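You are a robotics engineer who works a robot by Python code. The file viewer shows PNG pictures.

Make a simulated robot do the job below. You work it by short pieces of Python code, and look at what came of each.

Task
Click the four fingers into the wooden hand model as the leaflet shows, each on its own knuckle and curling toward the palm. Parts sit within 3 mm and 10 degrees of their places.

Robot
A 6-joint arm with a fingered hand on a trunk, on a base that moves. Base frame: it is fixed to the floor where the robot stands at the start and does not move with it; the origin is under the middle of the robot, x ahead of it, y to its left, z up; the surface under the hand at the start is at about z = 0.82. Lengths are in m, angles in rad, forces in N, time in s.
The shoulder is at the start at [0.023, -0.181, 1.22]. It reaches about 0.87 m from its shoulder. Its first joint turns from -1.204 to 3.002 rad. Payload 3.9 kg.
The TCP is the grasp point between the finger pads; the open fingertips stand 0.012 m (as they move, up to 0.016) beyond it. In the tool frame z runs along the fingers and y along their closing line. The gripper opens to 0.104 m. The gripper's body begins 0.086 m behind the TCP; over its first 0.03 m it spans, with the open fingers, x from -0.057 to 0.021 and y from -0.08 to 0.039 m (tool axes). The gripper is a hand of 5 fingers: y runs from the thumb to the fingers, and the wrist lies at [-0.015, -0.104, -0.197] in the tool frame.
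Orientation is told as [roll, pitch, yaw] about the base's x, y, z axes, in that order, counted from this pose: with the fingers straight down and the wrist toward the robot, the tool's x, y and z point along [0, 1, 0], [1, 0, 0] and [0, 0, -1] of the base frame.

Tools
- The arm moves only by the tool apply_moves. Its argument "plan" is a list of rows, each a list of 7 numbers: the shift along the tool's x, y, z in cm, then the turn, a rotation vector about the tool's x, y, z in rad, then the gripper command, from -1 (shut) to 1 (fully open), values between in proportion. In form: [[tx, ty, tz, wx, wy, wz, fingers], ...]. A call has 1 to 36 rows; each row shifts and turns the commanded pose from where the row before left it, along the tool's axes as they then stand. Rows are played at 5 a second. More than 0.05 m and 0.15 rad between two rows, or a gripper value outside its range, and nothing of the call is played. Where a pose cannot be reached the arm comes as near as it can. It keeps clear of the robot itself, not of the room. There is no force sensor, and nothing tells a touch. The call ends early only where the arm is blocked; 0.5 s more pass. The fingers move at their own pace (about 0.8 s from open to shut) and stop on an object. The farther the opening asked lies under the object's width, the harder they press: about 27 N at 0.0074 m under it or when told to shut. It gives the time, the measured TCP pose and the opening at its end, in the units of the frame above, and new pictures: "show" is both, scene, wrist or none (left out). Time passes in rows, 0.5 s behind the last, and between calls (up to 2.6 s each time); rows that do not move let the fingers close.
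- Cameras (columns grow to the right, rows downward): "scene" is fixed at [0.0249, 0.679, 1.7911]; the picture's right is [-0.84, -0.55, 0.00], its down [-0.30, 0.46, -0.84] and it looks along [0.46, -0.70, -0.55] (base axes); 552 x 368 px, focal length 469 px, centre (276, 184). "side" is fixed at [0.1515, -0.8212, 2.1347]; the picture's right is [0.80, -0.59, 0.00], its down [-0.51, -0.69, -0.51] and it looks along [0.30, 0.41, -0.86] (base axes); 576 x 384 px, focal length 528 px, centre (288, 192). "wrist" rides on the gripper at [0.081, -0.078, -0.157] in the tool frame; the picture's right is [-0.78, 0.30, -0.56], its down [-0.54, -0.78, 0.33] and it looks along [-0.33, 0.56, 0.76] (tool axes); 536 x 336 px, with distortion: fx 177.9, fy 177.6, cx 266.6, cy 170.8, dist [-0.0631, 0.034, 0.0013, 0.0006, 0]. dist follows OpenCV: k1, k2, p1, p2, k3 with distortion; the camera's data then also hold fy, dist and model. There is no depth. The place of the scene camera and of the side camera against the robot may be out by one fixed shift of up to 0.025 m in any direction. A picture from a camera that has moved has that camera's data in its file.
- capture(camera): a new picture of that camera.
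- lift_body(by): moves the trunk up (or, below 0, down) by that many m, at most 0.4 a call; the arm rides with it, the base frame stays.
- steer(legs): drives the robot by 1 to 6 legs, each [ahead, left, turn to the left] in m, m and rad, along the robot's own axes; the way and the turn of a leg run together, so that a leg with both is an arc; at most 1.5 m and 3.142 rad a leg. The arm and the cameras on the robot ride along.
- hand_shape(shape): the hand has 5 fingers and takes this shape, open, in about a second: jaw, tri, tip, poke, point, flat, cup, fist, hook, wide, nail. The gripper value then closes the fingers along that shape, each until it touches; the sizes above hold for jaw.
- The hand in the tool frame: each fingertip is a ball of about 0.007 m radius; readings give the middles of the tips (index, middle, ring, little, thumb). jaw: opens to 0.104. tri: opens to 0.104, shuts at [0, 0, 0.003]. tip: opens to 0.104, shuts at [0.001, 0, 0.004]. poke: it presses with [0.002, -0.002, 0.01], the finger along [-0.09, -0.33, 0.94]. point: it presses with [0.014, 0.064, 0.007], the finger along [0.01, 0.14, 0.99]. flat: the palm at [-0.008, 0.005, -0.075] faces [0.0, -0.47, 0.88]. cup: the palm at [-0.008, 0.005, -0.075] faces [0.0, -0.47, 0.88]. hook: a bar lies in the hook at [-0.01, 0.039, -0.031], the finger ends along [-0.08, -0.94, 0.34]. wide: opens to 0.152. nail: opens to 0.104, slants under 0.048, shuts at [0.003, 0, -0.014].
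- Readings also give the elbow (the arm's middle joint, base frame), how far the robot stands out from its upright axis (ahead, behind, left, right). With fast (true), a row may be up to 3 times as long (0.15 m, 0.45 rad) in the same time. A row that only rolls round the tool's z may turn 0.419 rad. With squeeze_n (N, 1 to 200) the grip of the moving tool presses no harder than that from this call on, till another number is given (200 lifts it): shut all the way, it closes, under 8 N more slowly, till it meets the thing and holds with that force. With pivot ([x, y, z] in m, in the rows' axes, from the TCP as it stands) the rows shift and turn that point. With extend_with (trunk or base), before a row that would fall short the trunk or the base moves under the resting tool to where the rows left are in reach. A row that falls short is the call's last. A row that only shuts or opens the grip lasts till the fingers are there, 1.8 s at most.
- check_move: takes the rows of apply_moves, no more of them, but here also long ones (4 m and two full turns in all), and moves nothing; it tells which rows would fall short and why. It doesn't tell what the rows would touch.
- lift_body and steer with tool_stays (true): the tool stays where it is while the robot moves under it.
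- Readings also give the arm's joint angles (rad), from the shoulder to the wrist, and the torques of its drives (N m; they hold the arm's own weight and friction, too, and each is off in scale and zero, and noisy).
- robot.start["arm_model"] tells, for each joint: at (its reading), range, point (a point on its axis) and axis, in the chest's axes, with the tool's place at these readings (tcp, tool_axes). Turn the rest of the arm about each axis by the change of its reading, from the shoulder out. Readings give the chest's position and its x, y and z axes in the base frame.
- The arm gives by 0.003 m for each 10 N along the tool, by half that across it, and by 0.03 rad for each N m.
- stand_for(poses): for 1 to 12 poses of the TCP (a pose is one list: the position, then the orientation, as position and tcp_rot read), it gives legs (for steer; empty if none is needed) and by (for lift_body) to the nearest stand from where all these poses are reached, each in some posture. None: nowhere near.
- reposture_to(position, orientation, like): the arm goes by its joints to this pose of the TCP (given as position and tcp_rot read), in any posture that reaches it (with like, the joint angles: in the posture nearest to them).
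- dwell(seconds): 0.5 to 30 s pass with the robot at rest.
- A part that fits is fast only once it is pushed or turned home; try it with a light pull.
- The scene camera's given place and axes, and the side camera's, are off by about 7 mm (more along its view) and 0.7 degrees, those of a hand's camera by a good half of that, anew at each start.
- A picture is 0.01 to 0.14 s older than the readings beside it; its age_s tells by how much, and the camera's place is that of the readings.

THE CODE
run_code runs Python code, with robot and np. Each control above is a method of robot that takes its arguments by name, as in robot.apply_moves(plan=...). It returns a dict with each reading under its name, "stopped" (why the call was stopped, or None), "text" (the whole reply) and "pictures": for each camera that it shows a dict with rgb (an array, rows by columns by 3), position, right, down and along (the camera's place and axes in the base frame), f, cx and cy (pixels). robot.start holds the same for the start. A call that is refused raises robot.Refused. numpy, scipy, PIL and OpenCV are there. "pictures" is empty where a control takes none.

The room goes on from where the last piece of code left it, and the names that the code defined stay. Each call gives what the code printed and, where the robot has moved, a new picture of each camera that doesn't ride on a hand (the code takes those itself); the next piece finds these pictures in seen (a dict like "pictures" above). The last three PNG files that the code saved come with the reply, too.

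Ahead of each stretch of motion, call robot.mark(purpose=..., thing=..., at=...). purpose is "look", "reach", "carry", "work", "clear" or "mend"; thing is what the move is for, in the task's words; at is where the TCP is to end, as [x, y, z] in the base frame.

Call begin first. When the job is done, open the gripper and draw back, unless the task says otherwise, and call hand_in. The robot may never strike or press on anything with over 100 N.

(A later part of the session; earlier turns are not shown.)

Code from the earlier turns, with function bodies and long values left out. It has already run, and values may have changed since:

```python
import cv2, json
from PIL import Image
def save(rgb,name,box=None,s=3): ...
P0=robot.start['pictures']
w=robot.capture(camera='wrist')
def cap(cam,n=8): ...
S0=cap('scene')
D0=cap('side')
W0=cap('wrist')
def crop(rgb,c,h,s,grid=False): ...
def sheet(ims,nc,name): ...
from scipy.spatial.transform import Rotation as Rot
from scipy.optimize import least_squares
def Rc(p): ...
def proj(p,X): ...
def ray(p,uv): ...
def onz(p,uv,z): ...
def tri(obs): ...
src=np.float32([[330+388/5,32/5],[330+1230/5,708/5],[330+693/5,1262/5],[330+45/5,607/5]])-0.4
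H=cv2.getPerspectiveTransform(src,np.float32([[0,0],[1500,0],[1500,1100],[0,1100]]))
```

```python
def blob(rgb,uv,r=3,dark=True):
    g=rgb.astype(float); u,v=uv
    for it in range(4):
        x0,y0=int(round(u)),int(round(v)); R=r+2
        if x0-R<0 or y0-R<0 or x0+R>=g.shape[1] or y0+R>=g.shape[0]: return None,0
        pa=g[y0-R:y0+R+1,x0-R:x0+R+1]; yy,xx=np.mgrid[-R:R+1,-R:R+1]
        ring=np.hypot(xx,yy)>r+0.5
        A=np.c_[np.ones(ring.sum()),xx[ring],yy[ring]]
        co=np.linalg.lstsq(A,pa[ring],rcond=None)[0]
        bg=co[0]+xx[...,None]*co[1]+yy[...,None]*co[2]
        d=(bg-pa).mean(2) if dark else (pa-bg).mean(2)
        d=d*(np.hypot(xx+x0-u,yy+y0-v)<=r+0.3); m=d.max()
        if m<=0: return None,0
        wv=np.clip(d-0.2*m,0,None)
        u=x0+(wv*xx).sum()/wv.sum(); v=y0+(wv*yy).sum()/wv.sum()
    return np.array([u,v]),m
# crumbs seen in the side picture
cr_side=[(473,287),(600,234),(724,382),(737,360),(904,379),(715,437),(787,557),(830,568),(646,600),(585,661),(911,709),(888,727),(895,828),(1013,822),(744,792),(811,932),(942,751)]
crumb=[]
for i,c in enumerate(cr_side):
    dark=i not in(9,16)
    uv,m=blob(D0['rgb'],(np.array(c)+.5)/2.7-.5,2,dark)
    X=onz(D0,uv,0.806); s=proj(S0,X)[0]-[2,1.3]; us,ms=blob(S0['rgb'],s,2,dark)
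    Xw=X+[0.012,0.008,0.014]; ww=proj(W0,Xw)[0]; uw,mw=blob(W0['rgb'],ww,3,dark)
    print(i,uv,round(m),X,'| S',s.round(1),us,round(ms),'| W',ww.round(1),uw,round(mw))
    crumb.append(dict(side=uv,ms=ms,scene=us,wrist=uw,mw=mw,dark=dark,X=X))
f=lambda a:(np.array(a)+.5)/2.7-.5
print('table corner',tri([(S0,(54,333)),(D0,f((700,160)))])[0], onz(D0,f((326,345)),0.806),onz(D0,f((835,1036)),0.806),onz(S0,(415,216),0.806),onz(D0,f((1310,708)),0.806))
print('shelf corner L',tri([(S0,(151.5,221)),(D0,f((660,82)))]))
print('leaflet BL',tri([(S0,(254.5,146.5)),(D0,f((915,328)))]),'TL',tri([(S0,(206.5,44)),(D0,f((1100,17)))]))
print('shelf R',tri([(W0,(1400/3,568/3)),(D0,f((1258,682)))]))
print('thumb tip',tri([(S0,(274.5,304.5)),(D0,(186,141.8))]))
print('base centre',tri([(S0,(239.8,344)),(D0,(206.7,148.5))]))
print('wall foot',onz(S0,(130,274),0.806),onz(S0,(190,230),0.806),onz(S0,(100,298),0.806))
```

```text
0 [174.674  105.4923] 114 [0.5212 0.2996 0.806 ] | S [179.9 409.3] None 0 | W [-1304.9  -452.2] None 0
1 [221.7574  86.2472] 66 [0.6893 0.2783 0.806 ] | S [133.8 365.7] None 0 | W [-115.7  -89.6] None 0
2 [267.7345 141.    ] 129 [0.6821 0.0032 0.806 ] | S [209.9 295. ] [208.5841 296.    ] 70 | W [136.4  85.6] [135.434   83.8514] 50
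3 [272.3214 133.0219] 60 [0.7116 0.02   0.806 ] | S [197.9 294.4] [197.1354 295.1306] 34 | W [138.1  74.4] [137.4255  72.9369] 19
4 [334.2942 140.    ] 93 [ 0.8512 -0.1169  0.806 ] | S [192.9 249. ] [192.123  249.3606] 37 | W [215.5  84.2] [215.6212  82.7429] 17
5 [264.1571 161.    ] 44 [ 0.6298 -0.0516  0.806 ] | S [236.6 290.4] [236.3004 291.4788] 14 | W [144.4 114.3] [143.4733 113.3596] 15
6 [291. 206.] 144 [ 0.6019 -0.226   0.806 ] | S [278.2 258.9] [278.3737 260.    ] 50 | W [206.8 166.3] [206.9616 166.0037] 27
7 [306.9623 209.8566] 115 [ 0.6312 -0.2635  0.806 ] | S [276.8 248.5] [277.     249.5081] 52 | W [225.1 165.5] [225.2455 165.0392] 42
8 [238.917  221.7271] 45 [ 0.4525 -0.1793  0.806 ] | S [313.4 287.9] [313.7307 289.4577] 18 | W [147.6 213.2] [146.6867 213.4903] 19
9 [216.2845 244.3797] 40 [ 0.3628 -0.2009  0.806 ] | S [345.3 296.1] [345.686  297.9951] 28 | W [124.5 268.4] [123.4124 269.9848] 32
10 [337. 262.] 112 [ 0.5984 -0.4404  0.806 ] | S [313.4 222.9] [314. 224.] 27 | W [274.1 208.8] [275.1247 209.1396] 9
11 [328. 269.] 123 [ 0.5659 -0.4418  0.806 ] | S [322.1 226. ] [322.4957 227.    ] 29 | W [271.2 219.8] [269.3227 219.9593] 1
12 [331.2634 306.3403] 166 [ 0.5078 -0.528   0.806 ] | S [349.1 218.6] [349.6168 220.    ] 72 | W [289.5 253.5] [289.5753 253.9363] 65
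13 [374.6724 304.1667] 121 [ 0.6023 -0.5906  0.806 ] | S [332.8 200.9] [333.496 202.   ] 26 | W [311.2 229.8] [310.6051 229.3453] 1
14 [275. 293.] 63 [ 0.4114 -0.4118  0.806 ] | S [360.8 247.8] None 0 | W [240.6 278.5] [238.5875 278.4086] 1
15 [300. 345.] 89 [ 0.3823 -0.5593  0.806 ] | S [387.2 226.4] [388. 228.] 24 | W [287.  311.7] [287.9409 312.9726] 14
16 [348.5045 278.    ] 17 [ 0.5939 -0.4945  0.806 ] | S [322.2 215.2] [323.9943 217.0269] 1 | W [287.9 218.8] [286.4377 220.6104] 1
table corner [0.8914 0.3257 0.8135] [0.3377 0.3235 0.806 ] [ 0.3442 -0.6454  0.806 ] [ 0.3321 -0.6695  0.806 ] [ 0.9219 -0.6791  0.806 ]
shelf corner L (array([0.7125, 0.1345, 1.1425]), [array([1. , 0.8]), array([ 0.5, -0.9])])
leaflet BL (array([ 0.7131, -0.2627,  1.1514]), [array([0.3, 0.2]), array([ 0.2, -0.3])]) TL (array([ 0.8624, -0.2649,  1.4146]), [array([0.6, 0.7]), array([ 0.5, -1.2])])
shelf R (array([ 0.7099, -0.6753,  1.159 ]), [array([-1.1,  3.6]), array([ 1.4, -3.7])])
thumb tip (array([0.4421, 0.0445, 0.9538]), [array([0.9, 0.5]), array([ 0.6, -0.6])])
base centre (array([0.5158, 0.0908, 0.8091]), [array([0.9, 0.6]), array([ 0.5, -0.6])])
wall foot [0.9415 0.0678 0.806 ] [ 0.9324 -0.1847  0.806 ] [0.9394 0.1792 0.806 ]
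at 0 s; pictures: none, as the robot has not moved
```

```python
AM=robot.start['arm_model']
q0=np.array(AM['at']);PT=np.array(AM['point']);AX=np.array(AM['axis']);RG=np.array(AM['range'])
Rdown=np.array([[0,1,0],[1,0,0],[0,0,-1]],float).T
def R_of(rpy): return Rot.from_euler('xyz',rpy).as_matrix()@Rdown
def rpy_of(R): return Rot.from_matrix(R@Rdown.T).as_euler('xyz')
def fk(q,cp,cR):
    R=np.eye(3);t=np.zeros(3);pts=[]
    for i in range(7):
        pts.append(cp+cR@(R@PT[i]+t))
        if i==2: continue
        Ri=Rot.from_rotvec(AX[i]/np.linalg.norm(AX[i])*(q[i]-q0[i])).as_matrix()
        t=R@(PT[i]-Ri@PT[i])+t; R=R@Ri
    return cp+cR@(R@np.array(AM['tcp'])+t), cR@R@np.array(AM['tool_axes']).T, np.array(pts)
idx=[0,1,3,4,5,6]
def ik(p,R,cp,cR,qi):
    def res(x):
        q=np.zeros(7);q[idx]=x; a,b,_=fk(q,cp,cR)
        return np.r_[a-p,0.2*Rot.from_matrix(b@R.T).as_rotvec()]
    r=least_squares(res,np.clip(np.array(qi)[idx],RG[idx,0]+1e-3,RG[idx,1]-1e-3),bounds=(RG[idx,0],RG[idx,1]),max_nfev=60)
    q=np.zeros(7);q[idx]=r.x; return q,np.linalg.norm(r.fun)
def ik_all(p,R,cp,cR,n=14):
    rs=np.random.RandomState(0);out=[]
    for k in range(n):
        q,e=ik(p,R,cp,cR,rs.uniform(RG[:,0],RG[:,1]))
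        if e<1e-3 and not any(np.abs(q-o).max()<0.05 for o in out): out.append(q)
    return out
st=robot.start
cp0=np.array(st['chest position']);cR0=np.array(st['chest axes']).T
print(fk(np.array(st['joint angles']),cp0,cR0))
nn=np.array([0.974,0.225,0]);nn/=np.linalg.norm(nn);cc=np.array([nn[1],-nn[0],0]);zz=np.array([0,0,1.])
R2=np.c_[-zz,-cc,nn]; R1=np.c_[zz,cc,nn]
poses={'ins2':(np.array([0.495,0.089,1.02]),R2),'ins1':(np.array([0.495,0.089,1.02]),R1)}
for nm,p,y in [('A',(0.845,0.015),50),('B',(0.70,-0.08),115),('C',(0.71,-0.28),-103),('D',(0.455,-0.57),-48)]:
    poses[nm+'2']=(np.array([*p,0.832]),R_of([0,0,np.radians(y)]));poses[nm+'1']=(np.array([*p,0.832]),R_of([0,0,np.radians(y+180)]))
for k,(p,R) in poses.items():
    print(k,[ (q.round(2),fk(q,cp0,cR0)[2][3].round(2)) for q in ik_all(p,R,cp0,cR0,8)])
    r=robot.stand_for(poses=[list(p)+list(rpy_of(R))]); print('   ',r['text'])
```

```text
(array([ 0.488 , -0.2731,  1.0681]), array([[-0.0004,  1.    , -0.0002],
       [ 1.    ,  0.0004, -0.003 ],
       [-0.003 , -0.0002, -0.9999]]), array([[ 0.0222, -0.1124,  1.2206],
       [ 0.0222, -0.1821,  1.2206],
       [ 0.0511, -0.2464,  1.2906],
       [ 0.1461, -0.3962,  1.4424],
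       [ 0.2227, -0.3722,  1.3803],
       [ 0.3837, -0.2876,  1.2654],
       [ 0.4167, -0.2877,  1.2214]]))
ins2 []
    legs: [[-0.075, 0.075, 0.0]]
by: 0.0
ins1 []
    legs: [[0.0, 0.3, 0.0]]
by: 0.0
A2 []
    legs: [[0.225, 0.0, 0.0]]
by: -0.2
A1 []
    legs: [[0.525, 0.6, 0.0]]
by: 0.0
B2 []
    legs: [[0.15, 0.0, 0.0], [0.0, 0.0, 0.262]]
by: -0.2
B1 []
    legs: [[0.075, 0.0, 0.0], [0.0, 0.0, 0.262]]
by: -0.1
C2 []
    legs: [[0.075, 0.0, 0.0], [0.0, 0.0, 0.524]]
by: -0.1
C1 []
    legs: [[0.15, 0.0, 0.0]]
by: -0.2
D2 [(array([ 0.14,  0.81,  0.  ,  1.55,  0.32, -1.22,  0.89]), array([ 0.07, -0.42,  1.  ])), (array([ 0.17,  1.07,  0.  ,  1.34, -2.5 ,  1.07, -2.4 ]), array([ 0.07, -0.47,  1.07]))]
    legs: []
by: 0.0
D1 []
    legs: [[0.15, -0.075, 0.0]]
by: -0.1
at 0 s; pictures: scene, side
```

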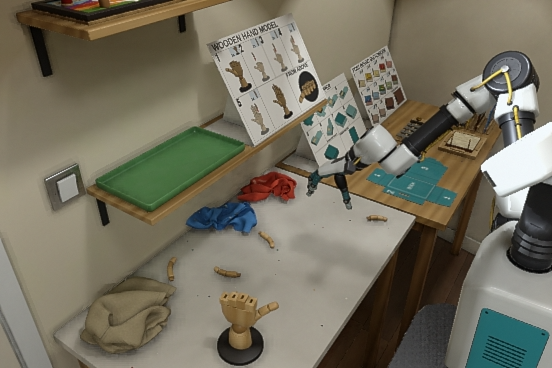

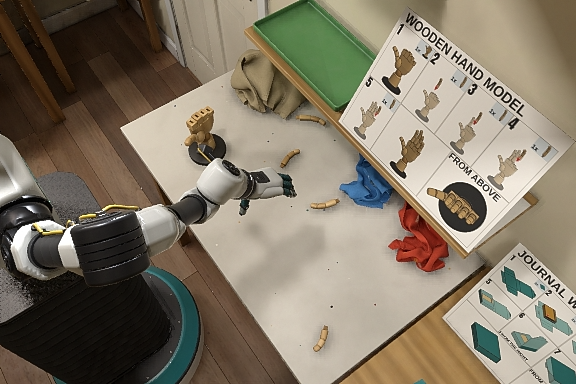

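```python
def draw3(p,segs,s=2.7,gam=0.6):
    im=cv2.resize((255*(p['rgb']/255.)**gam).astype(np.uint8),None,fx=s,fy=s,interpolation=cv2.INTER_CUBIC)
    for pts,col in segs:
        uv=(proj(p,np.array(pts))+.5)*s-.5
        cv2.polylines(im,[uv.round().astype(np.int32)],False,col,1,cv2.LINE_AA)
    return im
th=np.linspace(0,2*np.pi,60)
segs=[(np.c_[0.284*np.cos(th),0.284*np.sin(th),0*th+z]-[0.012,0.008,0.014],c) for z,c in[(0.0,(255,0,0)),(0.25,(255,255,0))]]
for x,c in[(0.1,(0,255,0)),(0.15,(0,255,255))]:
    segs.append((np.array([[x,-.15,0.25],[x,.15,0.25],[x,.15,0.82],[x,-.15,0.82],[x,-.15,0.25]])-[0.012,0.008,0.014],c))
Image.fromarray(draw3(S0,segs)).save('a.png');Image.fromarray(draw3(D0,segs)).save('b.png')
print(onz(D0,f((497,660)),-0.014))
```

```text
[ 0.3766  0.2695 -0.014 ]
at 0 s; pictures: a.png, b.png
```

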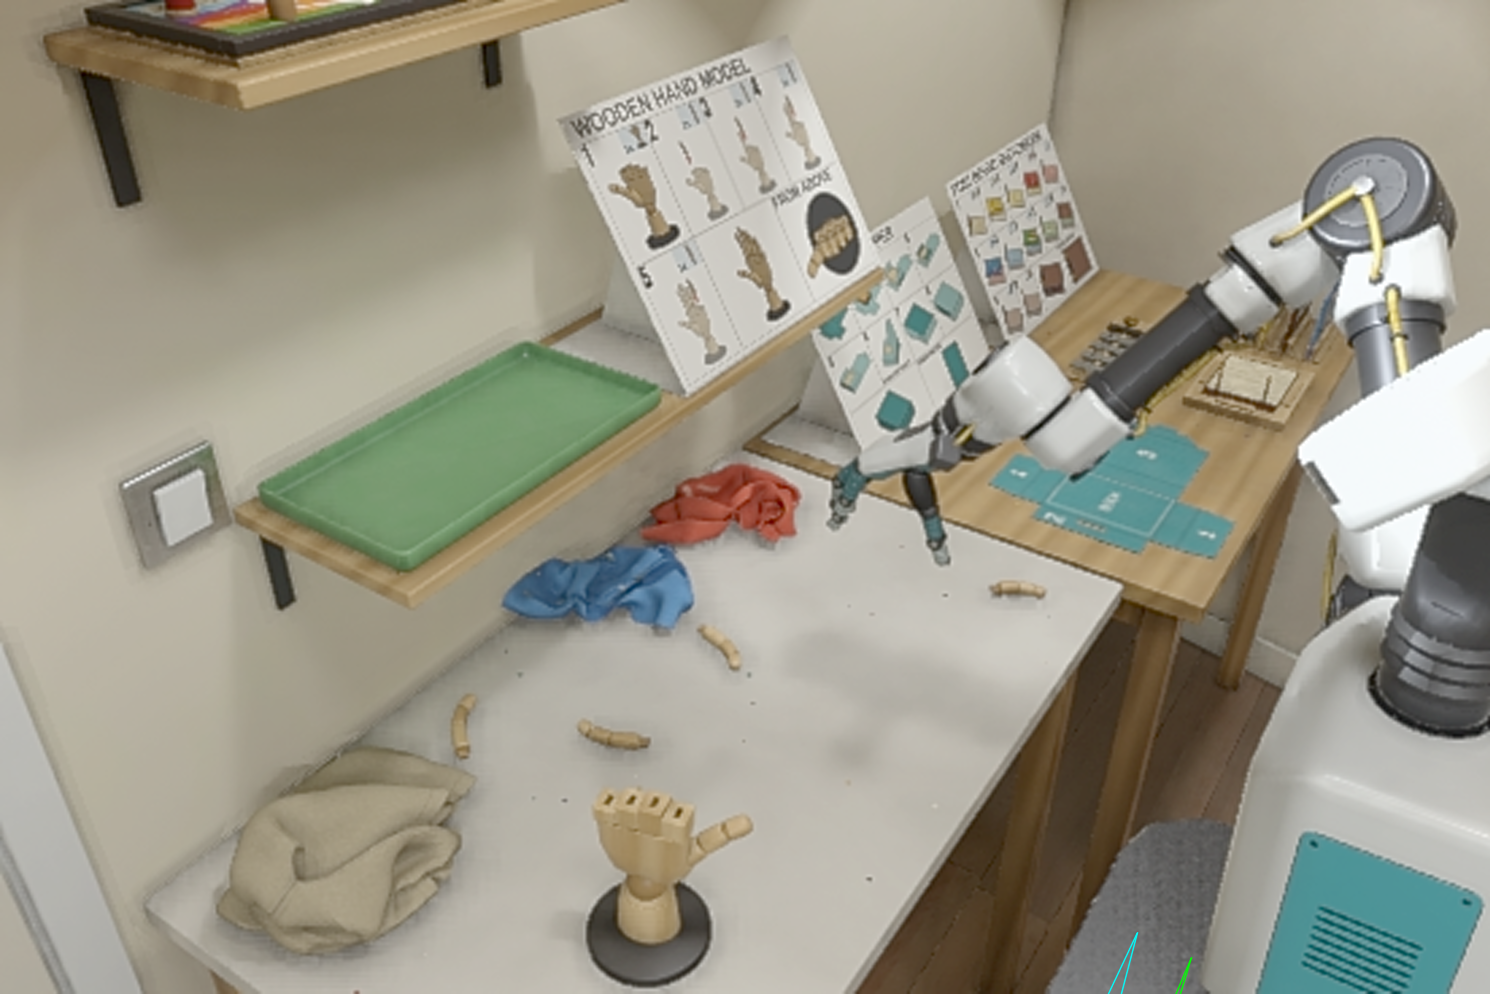

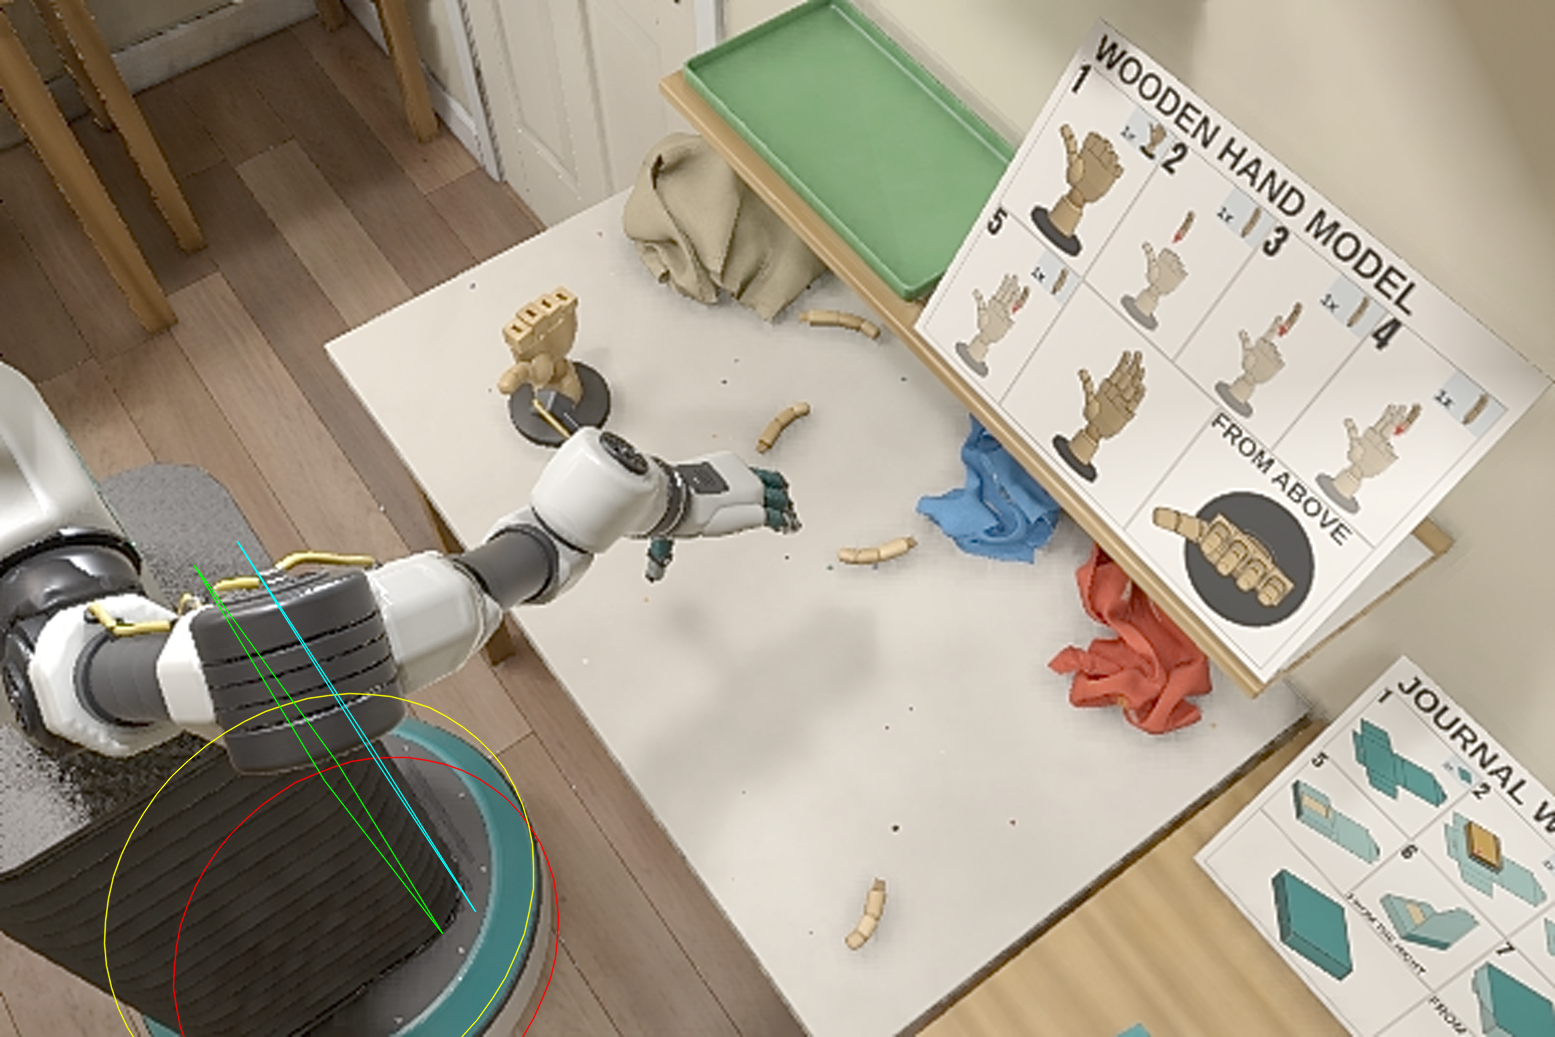

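```python
for z in (0.7,0.75,0.8,0.85,0.9):
    print(z,[onz(S0,f(u),z)[:2] for u in[(1125,850),(1050,990),(1200,823)]],[onz(D0,f(u),z)[:2] for u in[(232,497),(268,562),(150,465)]])
# calibrate with crumbs
def adj(p,d):
    q=dict(p); R=Rc(p); dR=Rot.from_rotvec(d[3:6]).as_matrix(); R2_=dR@R
    q['right'],q['down'],q['along']=R2_; q['position']=p['position']+R.T@d[:3]; return q
OBS=[] # (view,point,uv,sigma)
VIEWS={'S':('scene',S0),'D':('side',D0),'W0':('wrist',W0)}
PTS={} # name -> (X0, on_table)
for i in (2,3,4,5,6,7,8,9,10,11,12,13,15):
    c=crumb[i];PTS['c%d'%i]=(c['X']+[0.012,0.008,0.014],True)
    OBS+= [('D','c%d'%i,c['side'],0.3),('S','c%d'%i,c['scene'],0.3)]
    if c['mw']>8: OBS.append(('W0','c%d'%i,c['wrist'],0.25))
for i in (0,1,14):
    c=crumb[i];PTS['c%d'%i]=(c['X']+[0.012,0.008,0.014],True);OBS.append(('D','c%d'%i,c['side'],0.3))
for k,(a,b) in enumerate([((250.8,300.5),(190.9,121.3)),((242,296.4),(196.2,115.5)),((233.2,295.5),(202,112)),((225.3,295.7),(207.6,109.7))]):
    ua,_=blob(S0['rgb'],a,2);ub,_=blob(D0['rgb'],b,2);print(ua,ub)
    PTS['slot%d'%k]=(tri([(S0,ua),(D0,ub)])[0]+[0.012,0.008,0.014],False);OBS+=[('S','slot%d'%k,ua,0.2),('D','slot%d'%k,ub,0.2)]
def bundle(verbose=True):
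    names=list(PTS); wv=[v for v in VIEWS if VIEWS[v][0]=='wrist']
    def unpack(x):
        C={'scene':x[0:6],'side':x[6:12],'wrist':x[12:18]}; sh=x[18:21]; zt=x[21]
        o=22; V={}
        for v,(k,p) in VIEWS.items():
            q=adj(p,C[k])
            if k!='wrist': q['position']=q['position']+sh
            else:
                j=wv.index(v); q=adj(q,x[o+6*j:o+6*j+6])
            V[v]=q
        o+=6*len(wv); X={n:x[o+3*i:o+3*i+3] for i,n in enumerate(names)}
        return C,sh,zt,V,X,x[22:o].reshape(-1,6)
    def res(x):
        C,sh,zt,V,X,dv=unpack(x); r=[]
        for v in V:
            ob=[o for o in OBS if o[0]==v]
            if ob: r.append(((proj(V[v],np.array([X[o[1]] for o in ob]))-np.array([o[2] for o in ob]))/np.array([o[3] for o in ob])[:,None]).ravel())
        for k in('scene','side'): r.append(C[k]/np.array([.005,.005,.009,.009,.009,.009]))
        r.append(C['wrist']/np.array([.003,.003,.005,.005,.005,.005])); r.append(sh/0.015); r.append([(zt-0.82)/0.004])
        r.append((dv/np.array([.0004]*3+[.0015]*3)).ravel())
        r.append([(X[n][2]-zt-0.0007)/0.0005 for n in names if PTS[n][1]])
        return np.concatenate(r)
    x0=np.r_[np.zeros(21),0.82,np.zeros(6*len(wv)),np.concatenate([PTS[n][0] for n in names])]
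    r=least_squares(res,x0,loss='soft_l1',f_scale=1.5,x_scale=0.001)
    C,sh,zt,V,X,dv=unpack(r.x)
    for n in names: PTS[n]=(X[n],PTS[n][1])
    if verbose:
        print('cost',r.cost,len(r.fun),'zt',zt,'shift',sh);print(C)
        for v in V:
            e=[(o[1],np.round(proj(V[v],X[o[1]])[0]-o[2],1)) for o in OBS if o[0]==v]
            if e: print(v,len(e),'rms',np.sqrt(np.mean([a[1]**2 for a in e])).round(2),[a for a in e if np.abs(a[1]).max()>0.8], dv[wv.index(v)] if v in wv else '')
    return dict(C=C,sh=sh,zt=zt,V=V,X=X)
B=bundle()
print([B['X']['slot%d'%k] for k in range(4)])
```

```text
0.7 [array([ 0.1972, -0.3468]), array([ 0.1993, -0.1345]), array([ 0.1396, -0.4311])] [array([0.1582, 0.2771]), array([0.1532, 0.1713]), array([0.0987, 0.3772])]
0.75 [array([ 0.1893, -0.2998]), array([ 0.1913, -0.0972]), array([ 0.1344, -0.3802])] [array([0.158 , 0.2388]), array([0.1531, 0.1367]), array([0.1006, 0.3355])]
0.8 [array([ 0.1814, -0.2528]), array([ 0.1834, -0.0599]), array([ 0.1291, -0.3293])] [array([0.1578, 0.2006]), array([0.1531, 0.1021]), array([0.1024, 0.2937])]
0.85 [array([ 0.1735, -0.2058]), array([ 0.1754, -0.0226]), array([ 0.1239, -0.2785])] [array([0.1575, 0.1623]), array([0.153 , 0.0676]), array([0.1042, 0.2519])]
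0.9 [array([ 0.1656, -0.1588]), array([0.1674, 0.0146]), array([ 0.1186, -0.2276])] [array([0.1573, 0.124 ]), array([0.153, 0.033]), array([0.1061, 0.2102])]
[250.8593 300.5483] [190.656  121.2326]
[242.0818 296.4953] [196.1366 115.5109]
[233.4022 295.862 ] [201.7383 112.0708]
[225.056  295.7601] [207.3916 109.4304]
cost 6.2537048359886045 140 zt 0.8207949350619599 shift [0.0093 0.0047 0.0133]
{'scene': array([-0.002 , -0.0007,  0.0029,  0.0013, -0.0023,  0.0085]), 'side': array([-0.0013, -0.0002, -0.0041, -0.0026,  0.0001,  0.0025]), 'wrist': array([-0.0005,  0.0007,  0.0016,  0.0008,  0.0013,  0.0022])}
S 17 rms 0.08 [] 
D 20 rms 0.09 [] 
W0 11 rms 0.11 [] [-0.      0.      0.      0.0001  0.0001  0.0002]
[array([0.4895, 0.0878, 0.9936]), array([0.5108, 0.0925, 0.9983]), array([0.5317, 0.0981, 0.9929]), array([0.5525, 0.1031, 0.9852])]
at 0 s; pictures: none, as the robot has not moved
```

```python
def ortho(p,O,ex,ey,w,h,ppm=8000,rgb=None,grid=0.01):
    # picture of the plane through O; right = ex, up = ey
    xs=(np.arange(int(w*ppm))-w*ppm/2)/ppm; ys=-(np.arange(int(h*ppm))-h*ppm/2)/ppm
    X=O+xs[None,:,None]*np.array(ex)+ys[:,None,None]*np.array(ey)
    uv=proj(p,X.reshape(-1,3)).reshape(len(ys),len(xs),2).astype(np.float32)
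    im=cv2.remap(p['rgb'] if rgb is None else rgb,uv[...,0],uv[...,1],cv2.INTER_CUBIC)
    if grid:
        for a in np.arange(-round(w/2/grid),round(w/2/grid)+1)*grid:
            for b in np.arange(-round(h/2/grid),round(h/2/grid)+1)*grid:
                cv2.circle(im,(int(round((a+w/2)*ppm)),int(round((h/2-b)*ppm))),1 if (a or b) else 3,(0,0,255),-1)
    return im
V=B['V'];zt=B['zt']
ends={'A':((295.7,116.6),(325,123.5)),'B':((281,167),(299.3,150.5)),'C':((339,200),(310.3,204.5)),'D':((325.8,325),(315,351))}
ims=[]
for k,(a,b) in ends.items():
    a=onz(V['D'],a,zt+0.008);b=onz(V['D'],b,zt+0.008);ex=(b-a)/np.linalg.norm(b-a);ey=np.cross(zz,ex)
    print(k,a,b,np.linalg.norm(b-a))
    for v in('D','S','W0'): ims.append(ortho(V[v],(a+b)/2,ex,ey,0.11,0.05,5000))
sheet(ims,3,'a.png')
```

```text
A [0.8172 0.0341 0.8288] [ 0.8755 -0.0433  0.8288] 0.09685130357249479
B [ 0.6657 -0.0949  0.8288] [ 0.7467 -0.0789  0.8288] 0.08256107995336617
C [ 0.7338 -0.2874  0.8288] [ 0.6576 -0.25    0.8288] 0.084886461811989
D [ 0.4745 -0.5525  0.8288] [ 0.4124 -0.5878  0.8288] 0.07147450476972601
at 0 s; pictures: a.png
```

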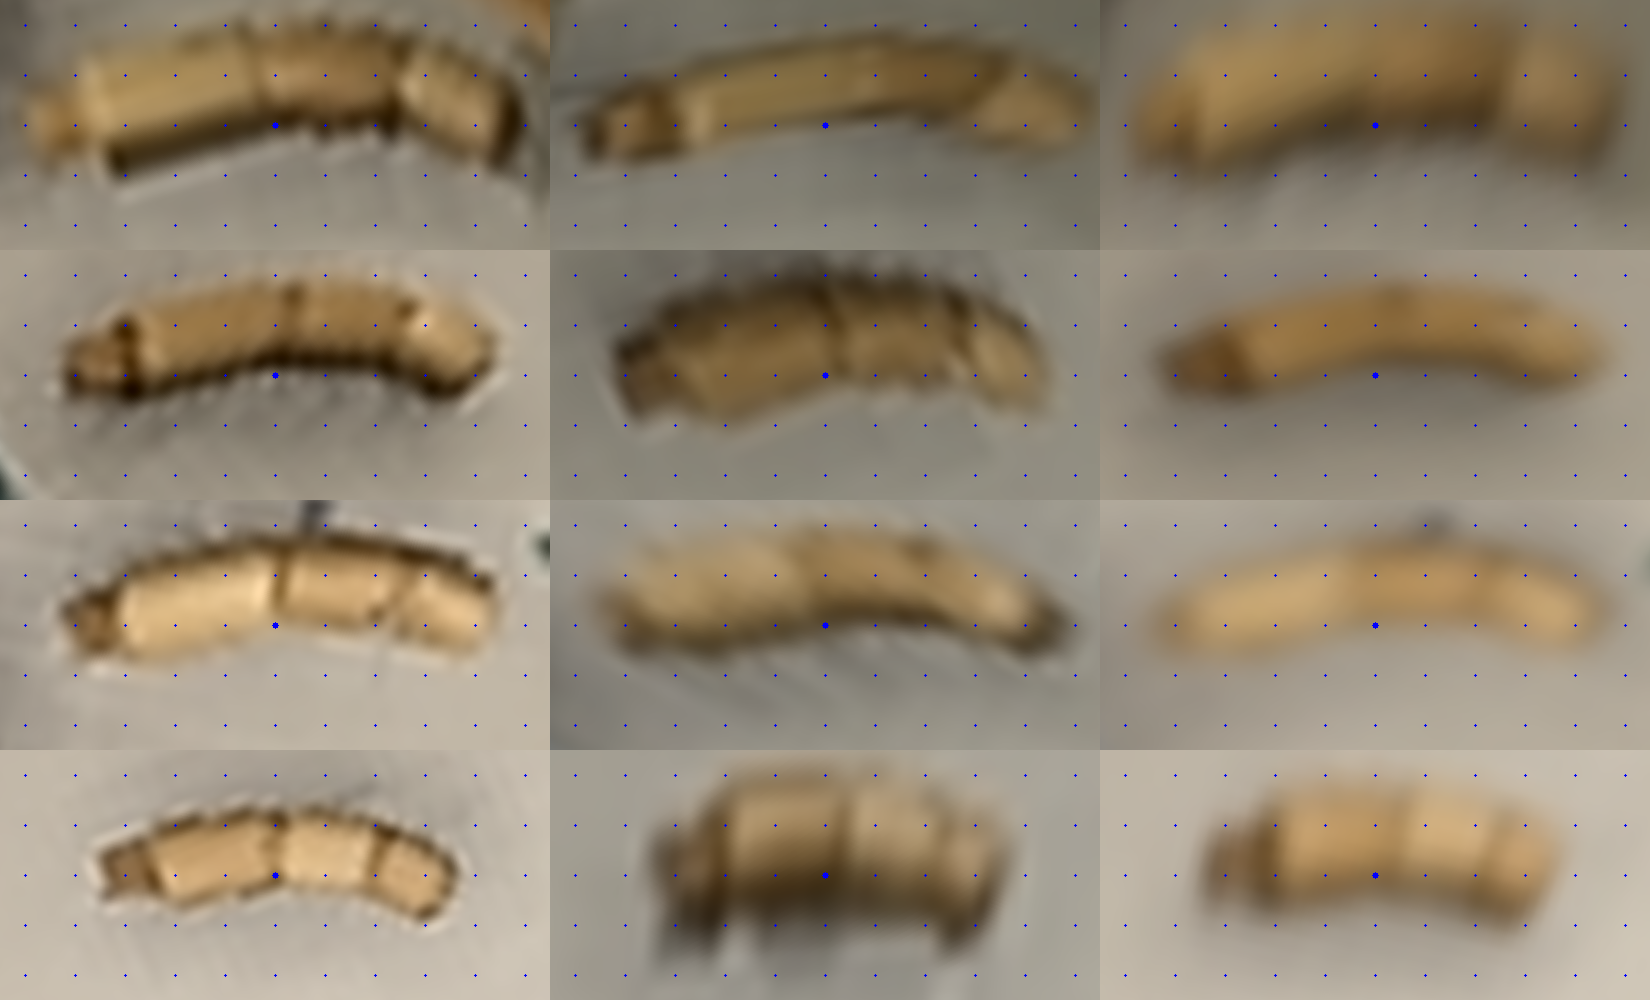

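```python
D0b=cap('side',24);S0b=cap('scene',24);W0b=cap('wrist',40)
big=cv2.warpPerspective(D0b['rgb'],np.diag([2.,2,1])@H,(3000,2200),flags=cv2.INTER_LANCZOS4)
def cr(x0,y0,w,h,s=2): return cv2.resize(big[2*y0:2*(y0+h),2*x0:2*(x0+w)],None,fx=s,fy=s,interpolation=cv2.INTER_CUBIC)
row1=[cr(x-50,y,100,130) for x,y in[(690,105),(1050,105),(1412,105),(330,595)]]
row2=[cr(x-50,y,100,130) for x,y in[(545,225),(928,225),(1312,225),(258,712)]]
sheet(row1+row2,4,'a.png')
sheet([cr(540,620,250,250,1.6),cr(1100,760,300,250,1.6)[:,:800]],2,'b.png')
save(W0b['rgb'],'c.png',(370,0,536,180),7)
```

```text
at 0 s; pictures: a.png, b.png, c.png
```

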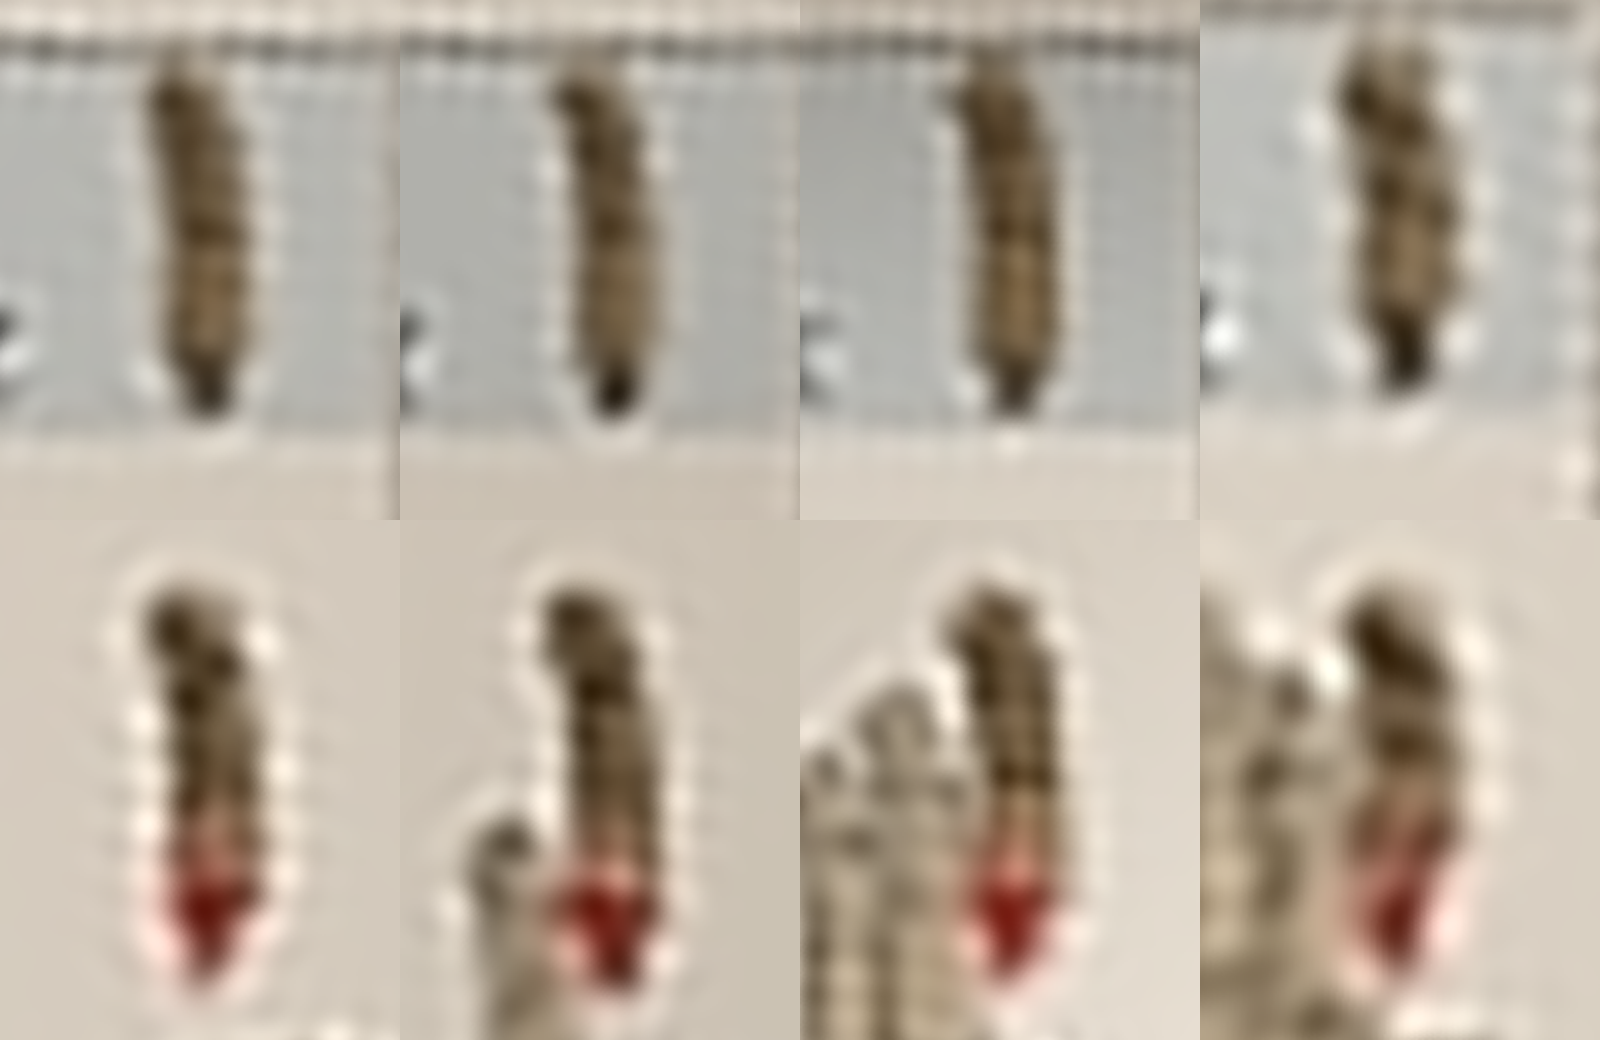

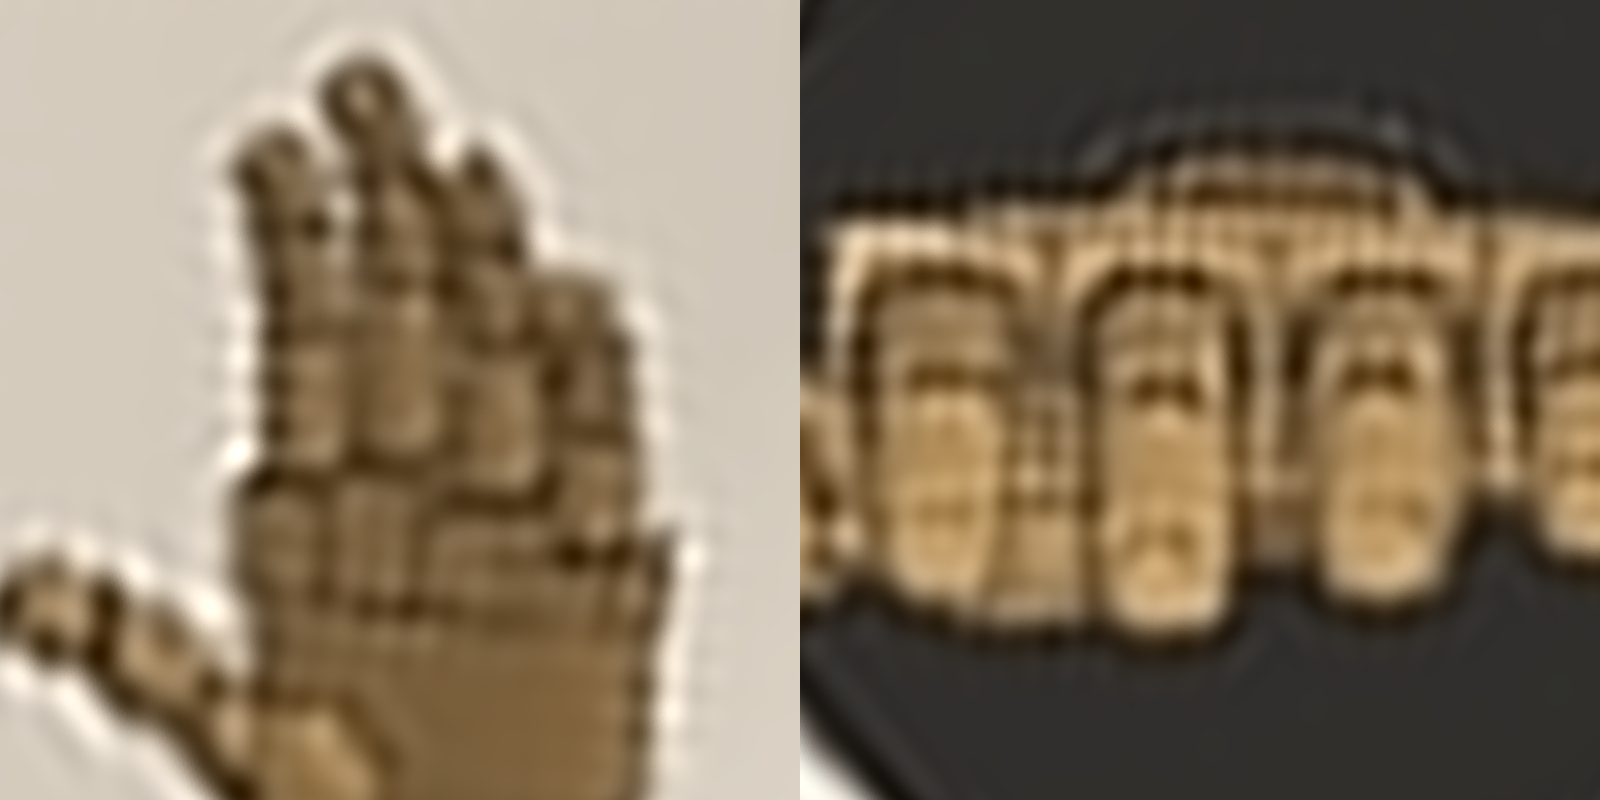

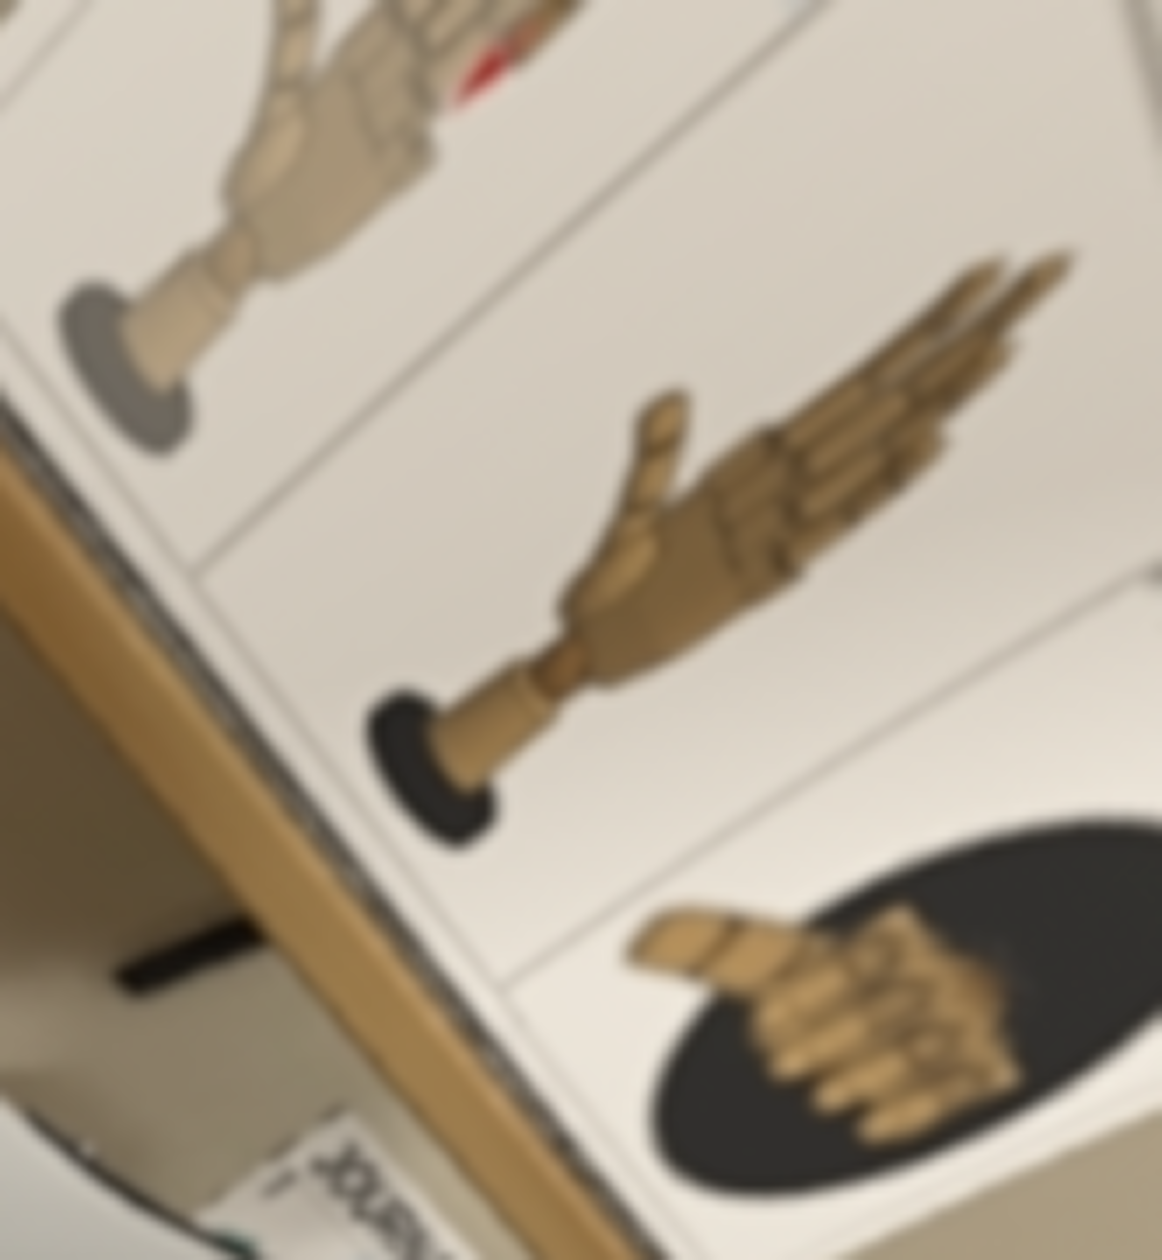

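```python
AXn=np.array([a/np.linalg.norm(a) if np.linalg.norm(a)>0 else a for a in AX])
def rod(a,t):
    K=np.array([[0,-a[2],a[1]],[a[2],0,-a[0]],[-a[1],a[0],0]]);return np.eye(3)+np.sin(t)*K+(1-np.cos(t))*K@K
TA=np.array(AM['tool_axes']).T;U_,_,V_=np.linalg.svd(TA);TA=U_@V_;TC=np.array(AM['tcp'])
def fkj(q):
    R=np.eye(3);t=np.zeros(3);P=[];A=[]
    for i in idx:
        P.append(R@PT[i]+t);A.append(R@AXn[i]);Ri=rod(AXn[i],q[i]-q0[i]);t=R@(PT[i]-Ri@PT[i])+t;R=R@Ri
    p=R@TC+t;P=np.array(P);A=np.array(A)
    return p,R@TA,np.r_[np.cross(A,p-P).T,0.2*A.T],P
def ik2(p,R,cp,cR,qi,n=40):
    pl=cR.T@(p-cp);Rl=cR.T@R;q=np.array(qi,float).copy()
    for it in range(n):
        a,b,J,P=fkj(q);e=np.r_[pl-a,0.2*cv2.Rodrigues(Rl@b.T)[0].ravel()]
        if np.linalg.norm(e)<1e-4: break
        dq=J.T@np.linalg.solve(J@J.T+1e-5*np.eye(6),e);m=np.abs(dq).max()
        q[idx]+=dq*min(1,0.4/m);q=np.clip(q,RG[:,0],RG[:,1])
    return q,np.linalg.norm(e),cp+P@cR.T,np.linalg.svd(J)[1][-1]
def chest(bx,by,h,lift):
    Rz=rod(zz,h);return np.array([bx,by,0])+Rz@np.array([-0.0173,-0.0017,1.2214+lift]),Rz@Rot.from_euler('y',0.048).as_matrix()
def sols(p,R,cp,cR,n=20):
    rs=np.random.RandomState(1);out=[]
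    for k in range(n):
        q,e,P,s=ik2(p,R,cp,cR,rs.uniform(RG[:,0],RG[:,1]))
        if e<5e-4 and not any(np.abs(q-o[0]).max()<0.05 for o in out): out.append((q,P,s))
    return out
poses['ins2']=(np.array([0.4895,0.088,1.02]),R2);poses['ins2L']=(np.array([0.552,0.103,1.012]),R2)
for k,stands in {'ins2':[(-0.075,0.075,0,0),(-0.075,0.075,0,-0.2),(-0.1,0.0,0.3,-0.2),(0,-0.1,0.3,-0.2),(0.0,-0.15,0.5,-0.15),(0.13,-0.25,0.8,-0.15)],
  'A2':[(0.15,0.0,0.3,-0.2),(0.15,0.0,0.3,-0.1)],'B2':[(0.15,0,0.3,-0.2),(0.15,-0.15,0.3,-0.15),(0.13,-0.15,0.5,-0.15)],'C2':[(0.15,0,0.3,-0.2),(0.15,0.1,0.0,-0.15),(0.13,-0.15,0.5,-0.15)],'D2':[(0,0,0,-0.15),(0,-0.15,0,-0.15)]}.items():
    for s in stands:
        print(k,s)
        for q,P,sv in sols(*poses[k],*chest(*s)): print('     ',q[idx].round(2),'elbow',P[2].round(2),'sv',round(sv,3))
```

```text
ins2 (-0.075, 0.075, 0, 0)
      [ 0.24 -0.34  2.06  0.83 -1.18 -2.43] elbow [0.03 0.01 0.92] sv 0.077
      [ 0.26 -0.09  1.7  -1.93  0.93  0.43] elbow [ 0.05 -0.07  0.91] sv 0.069
ins2 (-0.075, 0.075, 0, -0.2)
      [ 0.68 -0.04  1.91 -2.21  1.21  1.08] elbow [ 0.17 -0.09  0.77] sv 0.086
ins2 (-0.1, 0.0, 0.3, -0.2)
      [ 0.67  0.22  1.98 -2.33  1.07  1.33] elbow [ 0.2  -0.17  0.78] sv 0.078
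      [ 0.67 -0.29  2.22  0.4  -1.4  -1.89] elbow [ 0.15 -0.02  0.78] sv 0.069
ins2 (0, -0.1, 0.3, -0.2)
ins2 (0.0, -0.15, 0.5, -0.15)
      [ 0.36 -0.33  2.23 -2.85  1.09  1.12] elbow [ 0.16 -0.14  0.78] sv 0.065
ins2 (0.13, -0.25, 0.8, -0.15)
A2 (0.15, 0.0, 0.3, -0.2)
      [ 1.11  0.27  0.99 -2.57  1.55  2.51] elbow [ 0.53 -0.16  0.89] sv 0.081
      [ 1.09  0.05  1.21  0.38 -1.68 -0.45] elbow [ 0.52 -0.09  0.88] sv 0.087
A2 (0.15, 0.0, 0.3, -0.1)
      [ 0.94  0.05  1.15  0.38 -1.49 -0.52] elbow [ 0.49 -0.1   0.94] sv 0.085
      [ 0.96  0.26  0.93 -2.55  1.36  2.43] elbow [ 0.51 -0.17  0.95] sv 0.077
B2 (0.15, 0, 0.3, -0.2)
B2 (0.15, -0.15, 0.3, -0.15)
B2 (0.13, -0.15, 0.5, -0.15)
      [ 0.89  0.39  1.14 -2.14  1.98  1.76] elbow [ 0.51 -0.29  0.89] sv 0.09
C2 (0.15, 0, 0.3, -0.2)
C2 (0.15, 0.1, 0.0, -0.15)
C2 (0.13, -0.15, 0.5, -0.15)
D2 (0, 0, 0, -0.15)
      [ 0.22  1.11  1.77  0.61 -1.47  0.98] elbow [ 0.08 -0.48  0.93] sv 0.031
      [-0.33  1.74  1.82  0.93 -0.97  1.46] elbow [ 0.07 -0.51  1.11] sv 0.036
      [-0.42  1.95  1.42 -1.73  0.73 -2.08] elbow [ 0.1  -0.49  1.17] sv 0.047
D2 (0, -0.15, 0, -0.15)
      [ 0.39  0.56  2.04  0.1  -1.93  0.83] elbow [ 0.14 -0.51  0.82] sv 0.051
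      [-0.5   2.09  2.17  0.86 -1.    2.06] elbow [ 0.13 -0.62  1.2 ] sv 0.063
      [-0.53  2.37  1.8  -1.82  0.71 -1.41] elbow [ 0.18 -0.56  1.25] sv 0.053
      [ 0.4   1.04  1.89 -2.56  1.74 -2.19] elbow [ 0.11 -0.61  0.92] sv 0.057
at 0 s; pictures: none, as the robot has not moved
```

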